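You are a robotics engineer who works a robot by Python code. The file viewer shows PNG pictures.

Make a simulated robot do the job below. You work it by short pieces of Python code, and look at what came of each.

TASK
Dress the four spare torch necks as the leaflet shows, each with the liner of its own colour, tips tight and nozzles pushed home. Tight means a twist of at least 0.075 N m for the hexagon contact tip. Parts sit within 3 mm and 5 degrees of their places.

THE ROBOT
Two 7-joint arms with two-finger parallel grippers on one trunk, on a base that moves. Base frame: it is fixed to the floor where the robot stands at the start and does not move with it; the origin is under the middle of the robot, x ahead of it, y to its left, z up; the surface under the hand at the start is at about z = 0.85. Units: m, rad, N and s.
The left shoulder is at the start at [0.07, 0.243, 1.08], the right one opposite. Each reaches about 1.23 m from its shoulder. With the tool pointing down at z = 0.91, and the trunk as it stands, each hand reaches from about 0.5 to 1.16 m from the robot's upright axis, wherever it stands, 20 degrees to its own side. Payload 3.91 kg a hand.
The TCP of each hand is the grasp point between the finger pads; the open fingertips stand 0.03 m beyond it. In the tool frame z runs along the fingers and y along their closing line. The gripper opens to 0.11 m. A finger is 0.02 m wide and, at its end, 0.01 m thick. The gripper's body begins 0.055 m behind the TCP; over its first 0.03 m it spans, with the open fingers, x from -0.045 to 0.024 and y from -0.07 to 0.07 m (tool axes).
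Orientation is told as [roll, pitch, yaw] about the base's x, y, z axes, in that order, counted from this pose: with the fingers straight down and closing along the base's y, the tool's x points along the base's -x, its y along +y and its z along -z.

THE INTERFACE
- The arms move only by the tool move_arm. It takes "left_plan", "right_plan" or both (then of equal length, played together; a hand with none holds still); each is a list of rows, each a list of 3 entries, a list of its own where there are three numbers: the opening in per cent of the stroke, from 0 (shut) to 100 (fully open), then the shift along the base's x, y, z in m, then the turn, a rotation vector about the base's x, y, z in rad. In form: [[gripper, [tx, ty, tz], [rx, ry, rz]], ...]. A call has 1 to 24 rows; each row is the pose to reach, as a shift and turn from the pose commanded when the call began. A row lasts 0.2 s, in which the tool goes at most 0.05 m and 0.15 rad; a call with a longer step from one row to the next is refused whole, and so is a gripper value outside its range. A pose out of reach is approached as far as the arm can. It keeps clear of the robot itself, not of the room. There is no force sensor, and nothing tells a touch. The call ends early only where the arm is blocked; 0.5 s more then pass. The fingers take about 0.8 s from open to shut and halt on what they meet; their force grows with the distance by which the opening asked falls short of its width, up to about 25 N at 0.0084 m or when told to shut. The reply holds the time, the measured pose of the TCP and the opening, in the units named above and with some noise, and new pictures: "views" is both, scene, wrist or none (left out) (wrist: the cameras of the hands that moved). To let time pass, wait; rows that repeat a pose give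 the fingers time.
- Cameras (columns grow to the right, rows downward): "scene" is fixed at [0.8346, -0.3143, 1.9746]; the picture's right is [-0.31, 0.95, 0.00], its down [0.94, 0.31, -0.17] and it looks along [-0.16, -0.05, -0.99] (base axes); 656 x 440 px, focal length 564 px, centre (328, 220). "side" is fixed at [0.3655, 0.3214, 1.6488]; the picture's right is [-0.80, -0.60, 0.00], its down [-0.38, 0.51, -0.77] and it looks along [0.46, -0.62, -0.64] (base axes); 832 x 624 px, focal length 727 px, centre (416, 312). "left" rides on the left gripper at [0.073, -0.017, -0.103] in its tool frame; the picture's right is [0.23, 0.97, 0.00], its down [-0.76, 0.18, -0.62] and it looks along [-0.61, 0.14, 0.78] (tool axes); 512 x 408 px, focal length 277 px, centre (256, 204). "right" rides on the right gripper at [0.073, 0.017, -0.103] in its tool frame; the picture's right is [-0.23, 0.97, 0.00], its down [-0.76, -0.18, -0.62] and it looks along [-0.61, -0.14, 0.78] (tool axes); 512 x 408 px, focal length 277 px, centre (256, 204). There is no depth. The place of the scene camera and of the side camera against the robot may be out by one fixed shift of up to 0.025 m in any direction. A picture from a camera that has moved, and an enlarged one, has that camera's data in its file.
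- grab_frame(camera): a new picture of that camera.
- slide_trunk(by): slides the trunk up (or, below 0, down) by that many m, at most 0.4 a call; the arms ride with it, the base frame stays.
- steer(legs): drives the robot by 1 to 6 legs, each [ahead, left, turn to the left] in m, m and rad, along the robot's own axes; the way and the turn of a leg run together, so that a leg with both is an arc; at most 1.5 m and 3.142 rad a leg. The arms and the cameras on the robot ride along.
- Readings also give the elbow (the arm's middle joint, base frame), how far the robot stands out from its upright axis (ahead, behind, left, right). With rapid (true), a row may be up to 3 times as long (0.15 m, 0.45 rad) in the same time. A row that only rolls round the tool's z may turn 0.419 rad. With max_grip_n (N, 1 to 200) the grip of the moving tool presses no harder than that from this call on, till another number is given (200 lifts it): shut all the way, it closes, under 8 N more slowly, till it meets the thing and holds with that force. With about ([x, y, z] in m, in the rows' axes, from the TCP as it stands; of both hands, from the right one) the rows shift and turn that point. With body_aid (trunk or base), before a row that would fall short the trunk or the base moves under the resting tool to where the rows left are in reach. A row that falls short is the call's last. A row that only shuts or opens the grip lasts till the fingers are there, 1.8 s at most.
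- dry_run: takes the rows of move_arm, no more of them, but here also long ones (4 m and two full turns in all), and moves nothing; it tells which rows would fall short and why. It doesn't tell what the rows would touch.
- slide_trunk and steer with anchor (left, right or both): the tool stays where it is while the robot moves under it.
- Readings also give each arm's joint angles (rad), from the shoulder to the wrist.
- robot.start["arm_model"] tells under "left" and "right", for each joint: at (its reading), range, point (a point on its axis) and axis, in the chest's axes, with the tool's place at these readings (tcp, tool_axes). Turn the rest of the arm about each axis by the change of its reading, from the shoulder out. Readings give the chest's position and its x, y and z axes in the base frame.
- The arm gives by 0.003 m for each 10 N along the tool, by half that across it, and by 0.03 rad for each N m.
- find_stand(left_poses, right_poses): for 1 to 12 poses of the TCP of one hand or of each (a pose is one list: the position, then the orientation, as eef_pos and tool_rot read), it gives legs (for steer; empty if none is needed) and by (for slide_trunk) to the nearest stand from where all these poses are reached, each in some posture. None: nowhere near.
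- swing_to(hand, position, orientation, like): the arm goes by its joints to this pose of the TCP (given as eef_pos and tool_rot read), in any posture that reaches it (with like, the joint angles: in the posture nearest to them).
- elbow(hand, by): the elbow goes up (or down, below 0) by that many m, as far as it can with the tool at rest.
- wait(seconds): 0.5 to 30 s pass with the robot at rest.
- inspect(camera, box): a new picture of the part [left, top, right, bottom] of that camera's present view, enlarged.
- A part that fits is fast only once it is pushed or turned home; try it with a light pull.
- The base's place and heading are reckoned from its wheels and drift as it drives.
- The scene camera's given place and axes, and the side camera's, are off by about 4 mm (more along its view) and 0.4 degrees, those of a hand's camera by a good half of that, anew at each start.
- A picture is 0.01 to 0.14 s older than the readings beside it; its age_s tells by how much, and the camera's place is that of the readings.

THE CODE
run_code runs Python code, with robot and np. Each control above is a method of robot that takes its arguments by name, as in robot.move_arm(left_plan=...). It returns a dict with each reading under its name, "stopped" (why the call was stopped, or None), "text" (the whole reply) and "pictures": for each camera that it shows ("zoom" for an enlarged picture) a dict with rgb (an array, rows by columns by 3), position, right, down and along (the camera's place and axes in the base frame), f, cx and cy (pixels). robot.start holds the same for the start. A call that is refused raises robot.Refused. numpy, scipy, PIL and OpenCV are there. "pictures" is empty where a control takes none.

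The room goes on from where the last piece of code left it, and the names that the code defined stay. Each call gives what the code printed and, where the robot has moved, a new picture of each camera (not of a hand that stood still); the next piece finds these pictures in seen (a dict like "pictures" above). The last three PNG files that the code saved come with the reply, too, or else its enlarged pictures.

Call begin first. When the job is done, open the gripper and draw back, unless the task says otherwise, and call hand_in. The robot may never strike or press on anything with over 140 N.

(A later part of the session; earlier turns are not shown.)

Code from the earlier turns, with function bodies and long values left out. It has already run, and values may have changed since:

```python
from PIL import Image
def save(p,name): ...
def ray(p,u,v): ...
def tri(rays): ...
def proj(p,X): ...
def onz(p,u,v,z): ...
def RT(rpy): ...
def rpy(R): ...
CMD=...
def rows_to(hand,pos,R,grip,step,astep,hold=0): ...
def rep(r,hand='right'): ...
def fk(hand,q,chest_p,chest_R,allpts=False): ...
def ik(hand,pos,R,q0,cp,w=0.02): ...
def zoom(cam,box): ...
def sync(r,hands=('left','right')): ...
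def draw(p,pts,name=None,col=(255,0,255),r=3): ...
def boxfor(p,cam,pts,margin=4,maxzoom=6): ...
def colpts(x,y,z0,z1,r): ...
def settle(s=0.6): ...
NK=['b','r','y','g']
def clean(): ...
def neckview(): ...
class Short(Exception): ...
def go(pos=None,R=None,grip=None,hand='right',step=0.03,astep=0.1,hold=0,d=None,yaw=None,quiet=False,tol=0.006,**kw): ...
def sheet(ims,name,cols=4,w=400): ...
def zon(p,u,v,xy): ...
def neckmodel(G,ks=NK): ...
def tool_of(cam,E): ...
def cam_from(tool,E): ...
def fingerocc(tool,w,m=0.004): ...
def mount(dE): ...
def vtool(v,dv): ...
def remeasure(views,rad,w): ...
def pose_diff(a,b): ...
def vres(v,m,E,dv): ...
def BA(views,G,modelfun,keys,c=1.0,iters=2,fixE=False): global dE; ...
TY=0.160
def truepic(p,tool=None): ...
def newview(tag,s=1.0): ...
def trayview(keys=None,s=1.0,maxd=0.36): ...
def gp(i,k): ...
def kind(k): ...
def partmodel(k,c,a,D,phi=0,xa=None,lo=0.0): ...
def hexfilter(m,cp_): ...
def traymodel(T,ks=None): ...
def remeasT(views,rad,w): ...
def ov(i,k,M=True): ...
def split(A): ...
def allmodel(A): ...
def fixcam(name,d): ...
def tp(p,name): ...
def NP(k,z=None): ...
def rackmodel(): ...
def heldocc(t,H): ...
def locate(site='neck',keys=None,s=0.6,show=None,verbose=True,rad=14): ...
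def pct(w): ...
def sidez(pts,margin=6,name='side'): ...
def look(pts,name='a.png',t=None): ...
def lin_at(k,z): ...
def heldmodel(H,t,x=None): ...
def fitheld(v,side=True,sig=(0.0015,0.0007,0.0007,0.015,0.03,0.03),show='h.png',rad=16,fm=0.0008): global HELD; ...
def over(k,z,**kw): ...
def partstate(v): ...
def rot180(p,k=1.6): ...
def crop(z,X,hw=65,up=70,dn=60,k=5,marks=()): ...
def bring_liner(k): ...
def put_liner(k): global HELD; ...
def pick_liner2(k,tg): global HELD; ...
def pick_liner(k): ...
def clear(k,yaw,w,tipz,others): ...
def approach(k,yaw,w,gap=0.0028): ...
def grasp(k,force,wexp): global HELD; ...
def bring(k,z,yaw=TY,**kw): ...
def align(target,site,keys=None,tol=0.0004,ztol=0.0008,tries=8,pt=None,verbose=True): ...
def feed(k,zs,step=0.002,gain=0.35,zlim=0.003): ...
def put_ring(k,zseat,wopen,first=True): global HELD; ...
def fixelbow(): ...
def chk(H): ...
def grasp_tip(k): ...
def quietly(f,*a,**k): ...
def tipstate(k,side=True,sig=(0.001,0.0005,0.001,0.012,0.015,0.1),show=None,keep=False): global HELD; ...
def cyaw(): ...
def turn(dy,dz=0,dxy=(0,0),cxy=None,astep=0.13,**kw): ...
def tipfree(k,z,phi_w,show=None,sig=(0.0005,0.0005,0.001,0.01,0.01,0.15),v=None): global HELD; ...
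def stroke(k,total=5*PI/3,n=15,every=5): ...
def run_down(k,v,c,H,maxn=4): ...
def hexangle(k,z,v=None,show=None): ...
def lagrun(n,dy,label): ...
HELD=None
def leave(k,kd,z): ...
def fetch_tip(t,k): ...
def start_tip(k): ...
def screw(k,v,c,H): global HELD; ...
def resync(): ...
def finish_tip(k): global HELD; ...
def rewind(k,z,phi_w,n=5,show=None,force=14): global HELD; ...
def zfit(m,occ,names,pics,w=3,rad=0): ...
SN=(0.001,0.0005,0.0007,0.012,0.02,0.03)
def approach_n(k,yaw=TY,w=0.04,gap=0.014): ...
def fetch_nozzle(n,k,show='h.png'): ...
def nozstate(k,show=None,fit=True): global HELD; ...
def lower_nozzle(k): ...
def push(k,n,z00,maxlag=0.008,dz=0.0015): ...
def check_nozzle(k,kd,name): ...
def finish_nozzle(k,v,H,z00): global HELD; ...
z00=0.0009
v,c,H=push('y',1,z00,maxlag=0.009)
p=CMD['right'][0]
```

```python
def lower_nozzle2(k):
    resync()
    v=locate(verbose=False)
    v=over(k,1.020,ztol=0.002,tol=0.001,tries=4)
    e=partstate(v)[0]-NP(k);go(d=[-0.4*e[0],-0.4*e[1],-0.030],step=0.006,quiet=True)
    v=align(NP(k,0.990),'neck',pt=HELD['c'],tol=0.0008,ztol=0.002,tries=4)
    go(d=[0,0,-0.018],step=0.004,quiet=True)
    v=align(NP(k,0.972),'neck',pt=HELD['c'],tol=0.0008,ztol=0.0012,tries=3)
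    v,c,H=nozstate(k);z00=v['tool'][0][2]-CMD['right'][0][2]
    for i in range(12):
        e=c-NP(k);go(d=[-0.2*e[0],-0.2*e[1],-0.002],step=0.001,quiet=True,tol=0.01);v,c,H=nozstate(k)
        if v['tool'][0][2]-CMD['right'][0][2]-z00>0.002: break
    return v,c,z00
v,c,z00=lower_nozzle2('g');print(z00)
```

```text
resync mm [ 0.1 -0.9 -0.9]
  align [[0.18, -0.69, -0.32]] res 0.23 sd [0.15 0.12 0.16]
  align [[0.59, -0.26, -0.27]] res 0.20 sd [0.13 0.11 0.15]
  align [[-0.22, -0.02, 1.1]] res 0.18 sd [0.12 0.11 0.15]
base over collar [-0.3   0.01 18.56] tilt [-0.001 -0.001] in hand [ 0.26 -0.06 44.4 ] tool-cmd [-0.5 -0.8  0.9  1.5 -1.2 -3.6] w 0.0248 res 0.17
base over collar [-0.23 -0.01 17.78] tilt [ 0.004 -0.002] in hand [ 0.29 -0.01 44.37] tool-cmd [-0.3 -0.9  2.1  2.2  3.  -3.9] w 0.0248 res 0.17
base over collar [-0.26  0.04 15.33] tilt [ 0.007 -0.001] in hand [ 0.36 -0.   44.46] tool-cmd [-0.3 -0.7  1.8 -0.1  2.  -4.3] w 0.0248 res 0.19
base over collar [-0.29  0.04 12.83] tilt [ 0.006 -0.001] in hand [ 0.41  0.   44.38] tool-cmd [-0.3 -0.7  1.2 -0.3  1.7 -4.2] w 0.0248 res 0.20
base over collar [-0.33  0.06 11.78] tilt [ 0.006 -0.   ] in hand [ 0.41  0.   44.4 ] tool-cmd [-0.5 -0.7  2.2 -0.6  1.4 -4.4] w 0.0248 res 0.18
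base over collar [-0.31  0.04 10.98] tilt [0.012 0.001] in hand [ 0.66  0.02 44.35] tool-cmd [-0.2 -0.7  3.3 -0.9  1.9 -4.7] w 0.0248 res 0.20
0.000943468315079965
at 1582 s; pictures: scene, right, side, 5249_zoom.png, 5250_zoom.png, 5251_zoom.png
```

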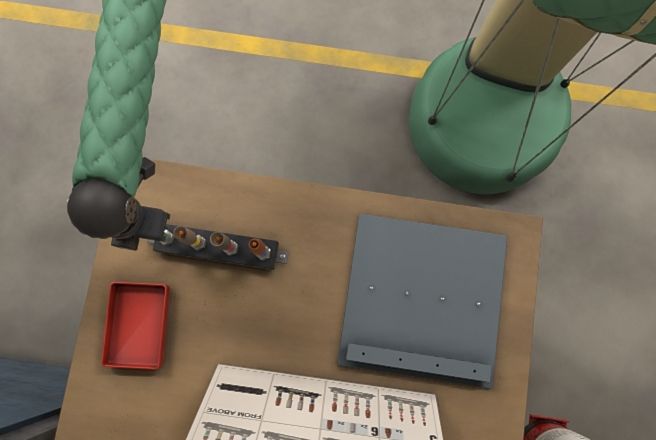

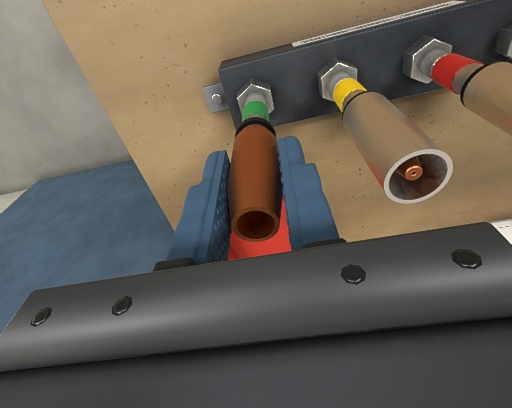

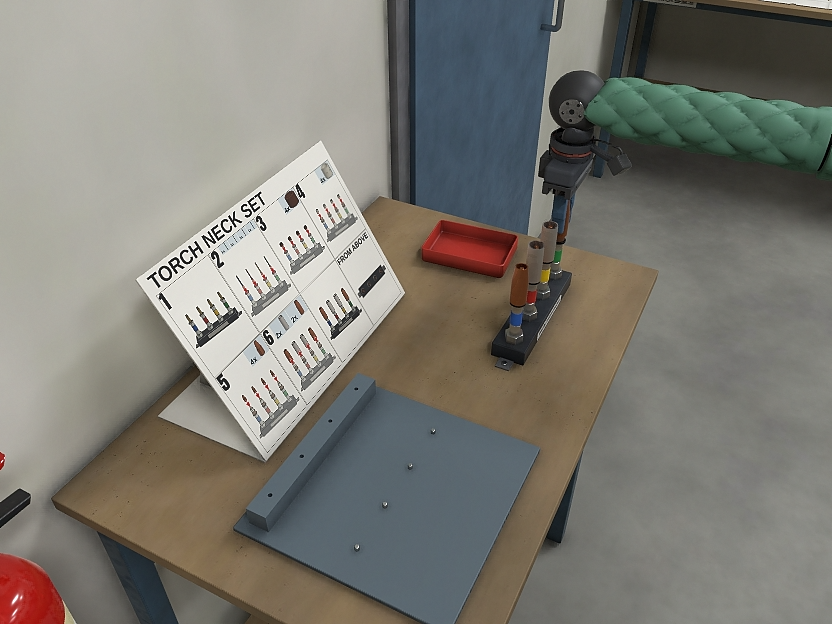

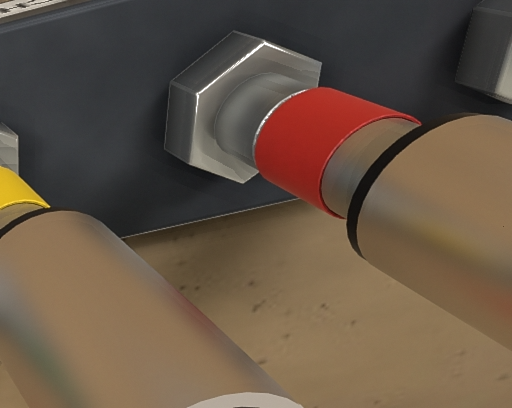

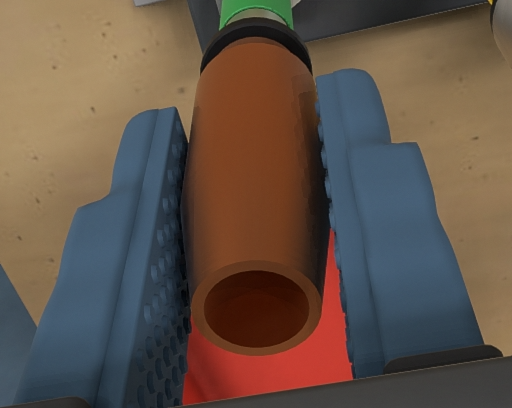

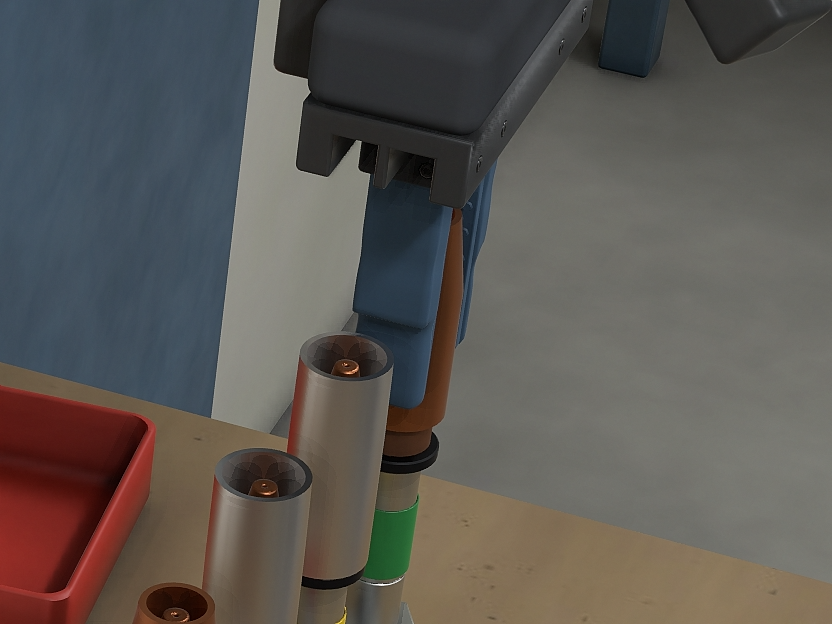

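```python
v,c,H=push('g',12,z00,maxlag=0.0075)
```

```text
base over collar [-0.31  0.05 10.98] tilt [0.012 0.001] in hand [ 0.66  0.02 44.35] tool-cmd [-0.2 -0.7  3.3 -0.9  1.9 -4.7] w 0.0248 res 0.22
base over collar [-0.34  0.07 10.52] tilt [0.018 0.002] in hand [ 0.93  0.02 44.35] tool-cmd [-0.  -0.5  4.3 -1.6  0.6 -4.8] w 0.0248 res 0.20
base over collar [-0.36  0.07 10.11] tilt [0.018 0.002] in hand [ 0.94  0.02 44.35] tool-cmd [ 0.1 -0.4  5.4 -2.   0.3 -4.9] w 0.0248 res 0.18
base over collar [-0.4   0.07  9.68] tilt [0.019 0.003] in hand [ 1.02  0.05 44.31] tool-cmd [ 0.2 -0.4  6.5 -2.1 -0.2 -5. ] w 0.0248 res 0.16
base over collar [-0.42  0.06  9.53] tilt [0.018 0.001] in hand [ 1.03  0.09 44.33] tool-cmd [ 0.2 -0.4  7.8 -0.3 -1.8 -4.3] w 0.0248 res 0.19
base over collar [-0.48  0.05  5.81] tilt [0.016 0.002] in hand [ 1.03  0.08 44.34] tool-cmd [ 0.2 -0.3  5.6 -1.  -3.8 -4.7] w 0.0248 res 0.20
base over collar [-0.48  0.08  3.71] tilt [0.015 0.002] in hand [ 1.03  0.09 44.29] tool-cmd [ 0.2 -0.2  5.  -1.5 -3.8 -4.8] w 0.0248 res 0.19
base over collar [-0.41  0.05  2.49] tilt [ 0.016 -0.   ] in hand [ 0.97  0.08 44.33] tool-cmd [ 0.2 -0.3  5.3  0.8 -2.6 -4. ] w 0.0248 res 0.18
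base over collar [-0.5   0.07  0.51] tilt [0.015 0.002] in hand [ 1.01  0.08 44.32] tool-cmd [ 0.2 -0.1  4.8 -1.5 -3.5 -5. ] w 0.0248 res 0.18
base over collar [-0.47  0.08  0.26] tilt [0.014 0.002] in hand [ 1.    0.09 44.32] tool-cmd [ 0.1 -0.   6.1 -1.3 -5.1 -4.7] w 0.0248 res 0.17
base over collar [-0.48  0.09  0.27] tilt [0.013 0.001] in hand [ 1.    0.08 44.3 ] tool-cmd [ 0.   0.   7.6 -0.6 -5.4 -4.8] w 0.0248 res 0.17
base over collar [-0.49  0.08  0.24] tilt [0.013 0.   ] in hand [ 1.01  0.09 43.81] tool-cmd [ 0.1  0.1  8.5 -0.6 -3.  -6.4] w 0.0249 res 0.18
at 1596 s; pictures: scene, right, side, 5345_zoom.png, 5346_zoom.png, 5347_zoom.png
```

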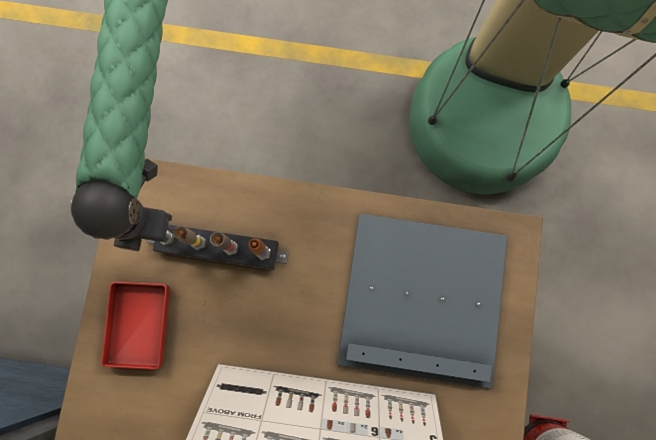

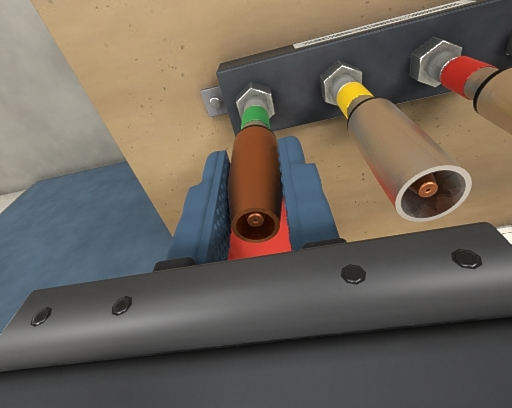

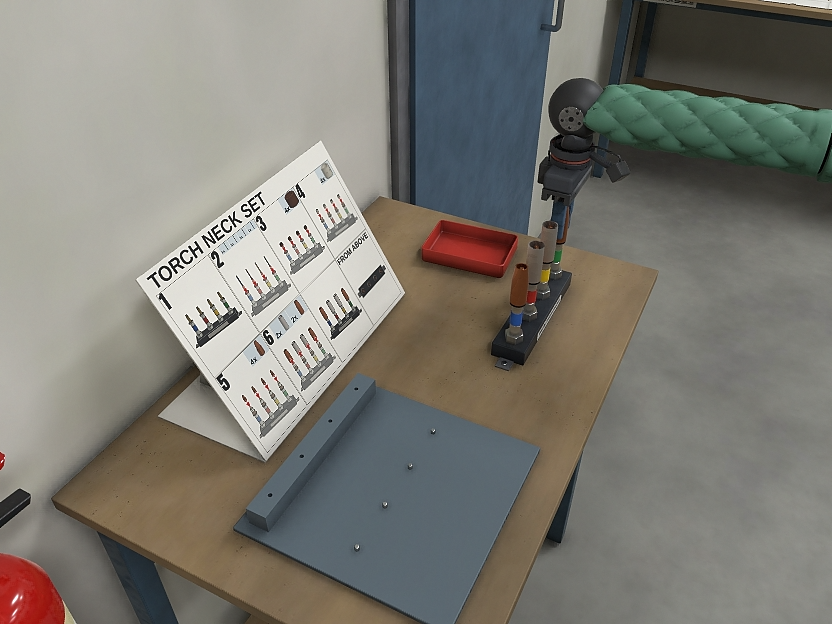

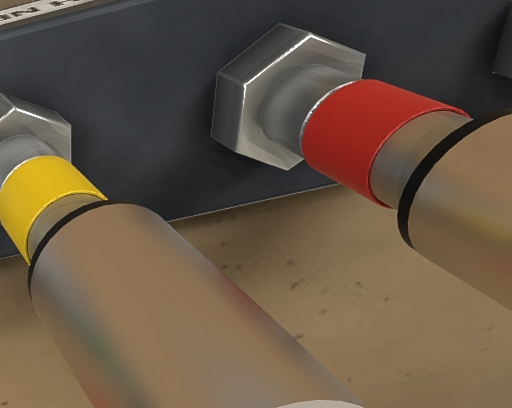

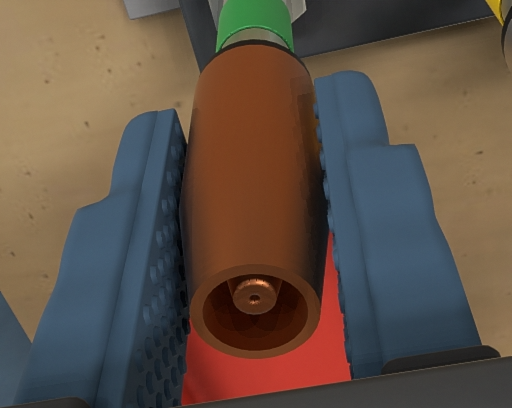

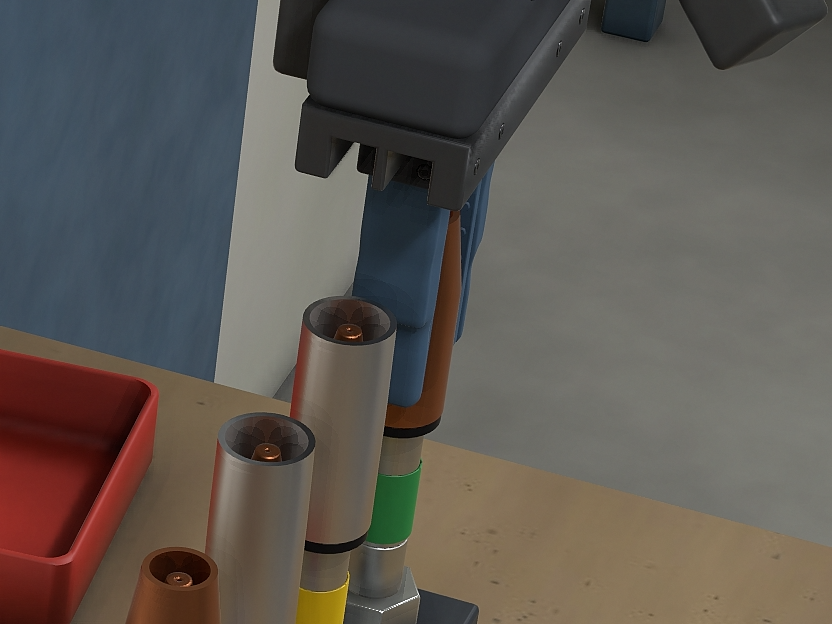

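```python
finish_nozzle('g',v,H,z00)
```

```text
unloaded
base over collar [-0.46  0.08  0.29] tilt [ 0.014 -0.001] in hand [ 1.04  0.11 43.72] tool-cmd [ 0.2 -0.   0.9  0.9 -1.4 -5.2] w 0.0248 res 0.17
light pull
base over collar [-0.48  0.06  0.26] tilt [ 0.014 -0.002] in hand [ 1.03  0.11 43.75] tool-cmd [ 0.1 -0.1 -1.1  2.1 -1.3 -4.9] w 0.0248 res 0.16
pressed again
base over collar [-0.48  0.06  0.26] tilt [ 0.015 -0.002] in hand [ 1.03  0.1  43.75] tool-cmd [ 0.1 -0.1  4.9  1.8 -0.9 -4.8] w 0.0248 res 0.18
resync mm [ 0.9 -2.3 -1.1]
resync mm [1.9 2.1 0.2]
g nozzle top vs seat mm 0.48
at 1607 s; pictures: scene, right, side, b.png
```

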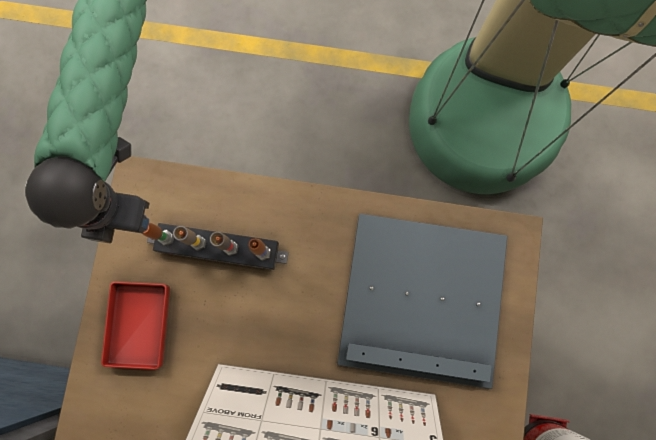

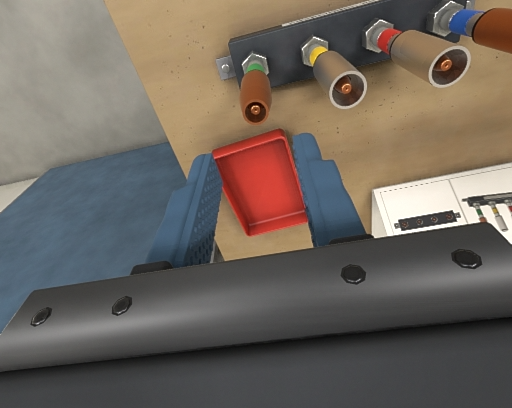

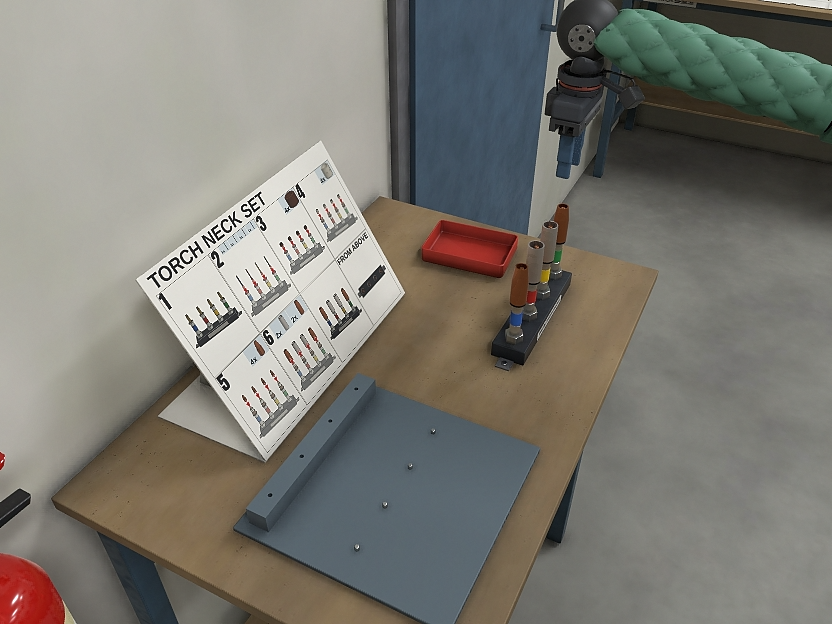

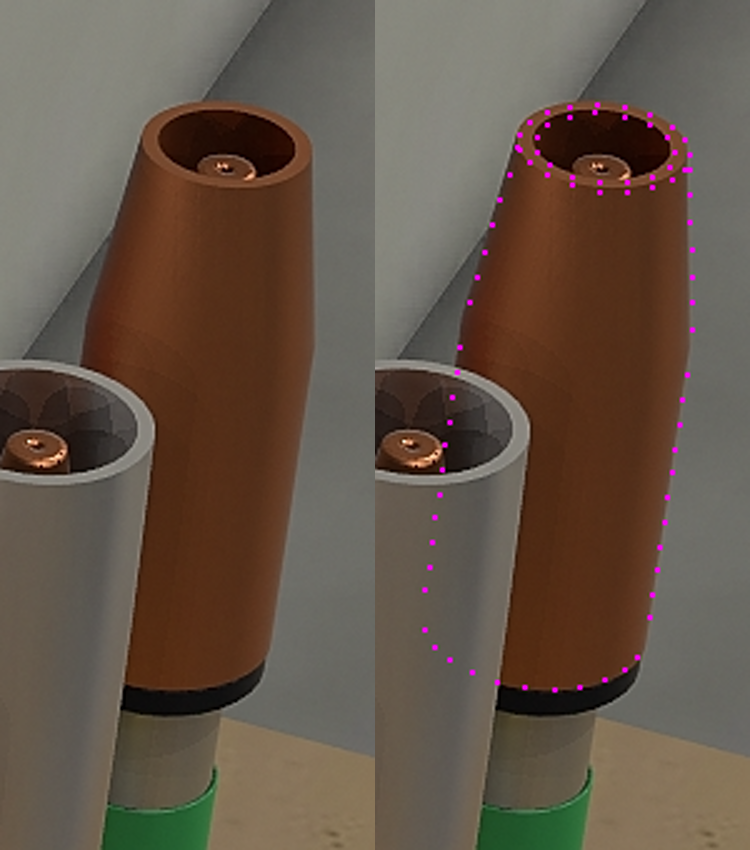

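```python
p=CMD['right'][0];go([p[0],p[1],1.20],quiet=True)
go([0.60,-0.50,1.22],grip=100,quiet=True)
robot.wait(seconds=2)
for k,kd in zip(NK,'nggn'): check_nozzle(k,kd,'b.png')
import os
if os.path.exists('b.png'): os.remove('b.png')
z1=robot.inspect(camera='side',box=[440,190,680,370])['pictures']['zoom']
z2=robot.inspect(camera='side',box=[235,255,415,390])['pictures']['zoom']
z3=robot.inspect(camera='scene',box=[125,190,305,310])['pictures']['zoom']
clean()
Image.fromarray(z1['rgb']).save('f1.png');Image.fromarray(z2['rgb']).save('f2.png');Image.fromarray(z3['rgb']).save('f3.png')
```

```text
b nozzle top vs seat mm 0.24
r nozzle top vs seat mm 0.35
y nozzle top vs seat mm 0.26
g nozzle top vs seat mm 0.48
at 1612 s; pictures: scene, right, side, f1.png, f2.png, f3.png
```

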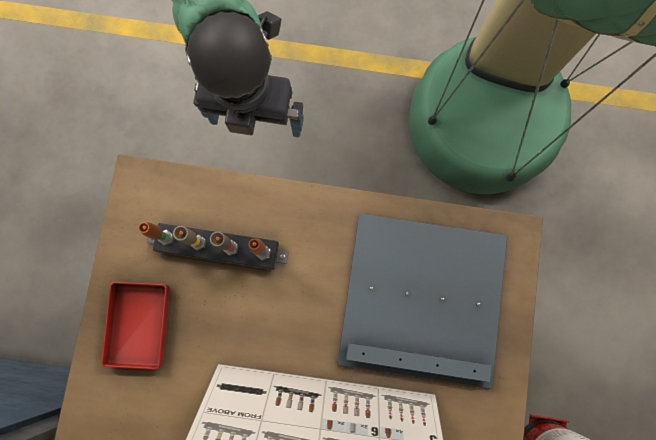

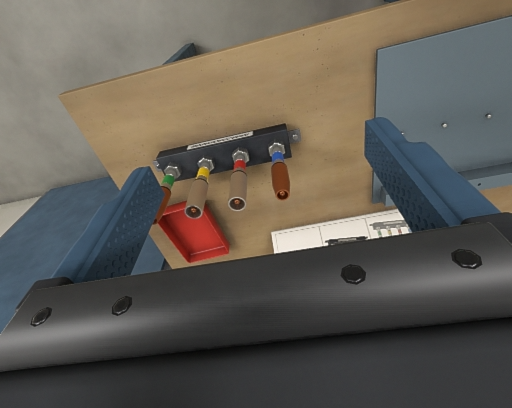

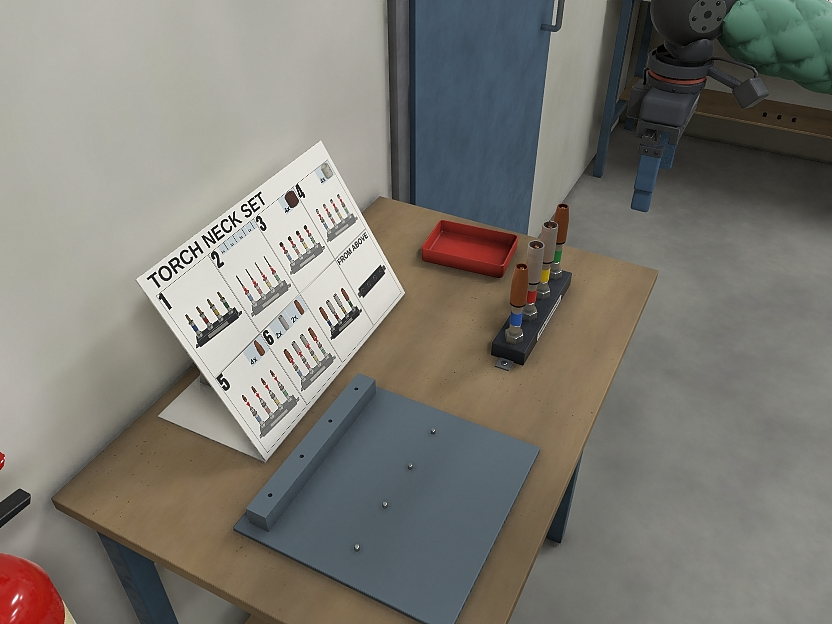

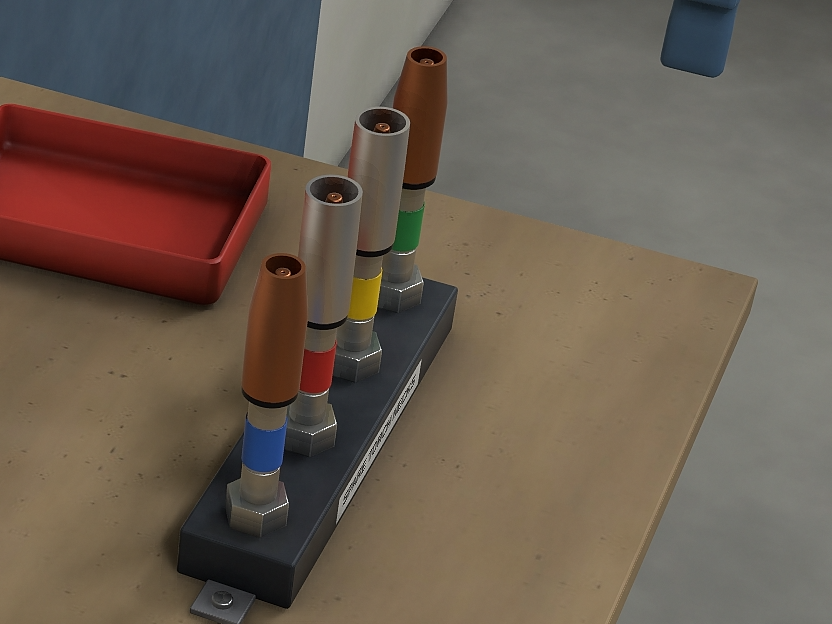

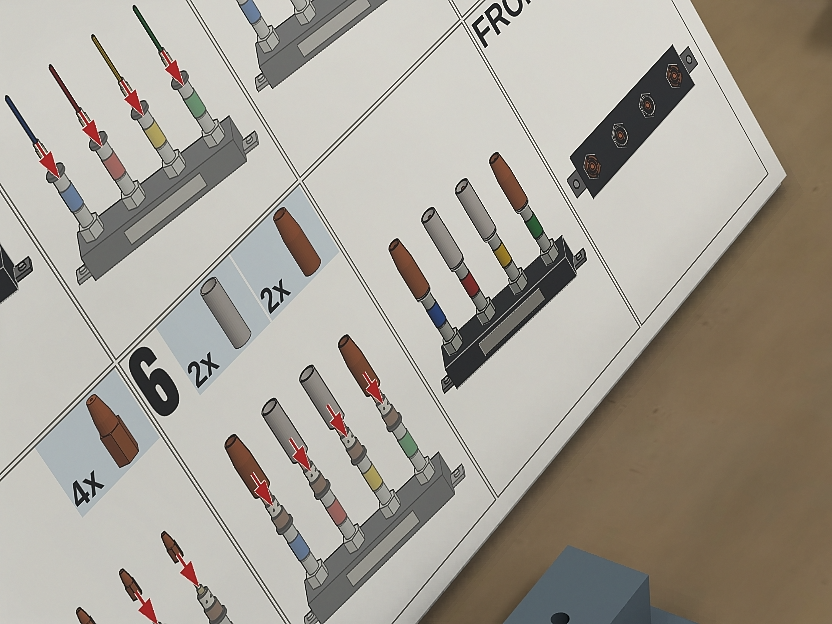

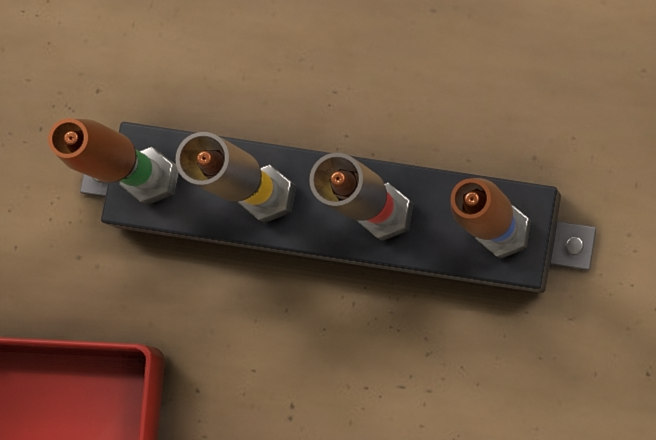

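Request:
hand_in()

```text
Handed in.
```

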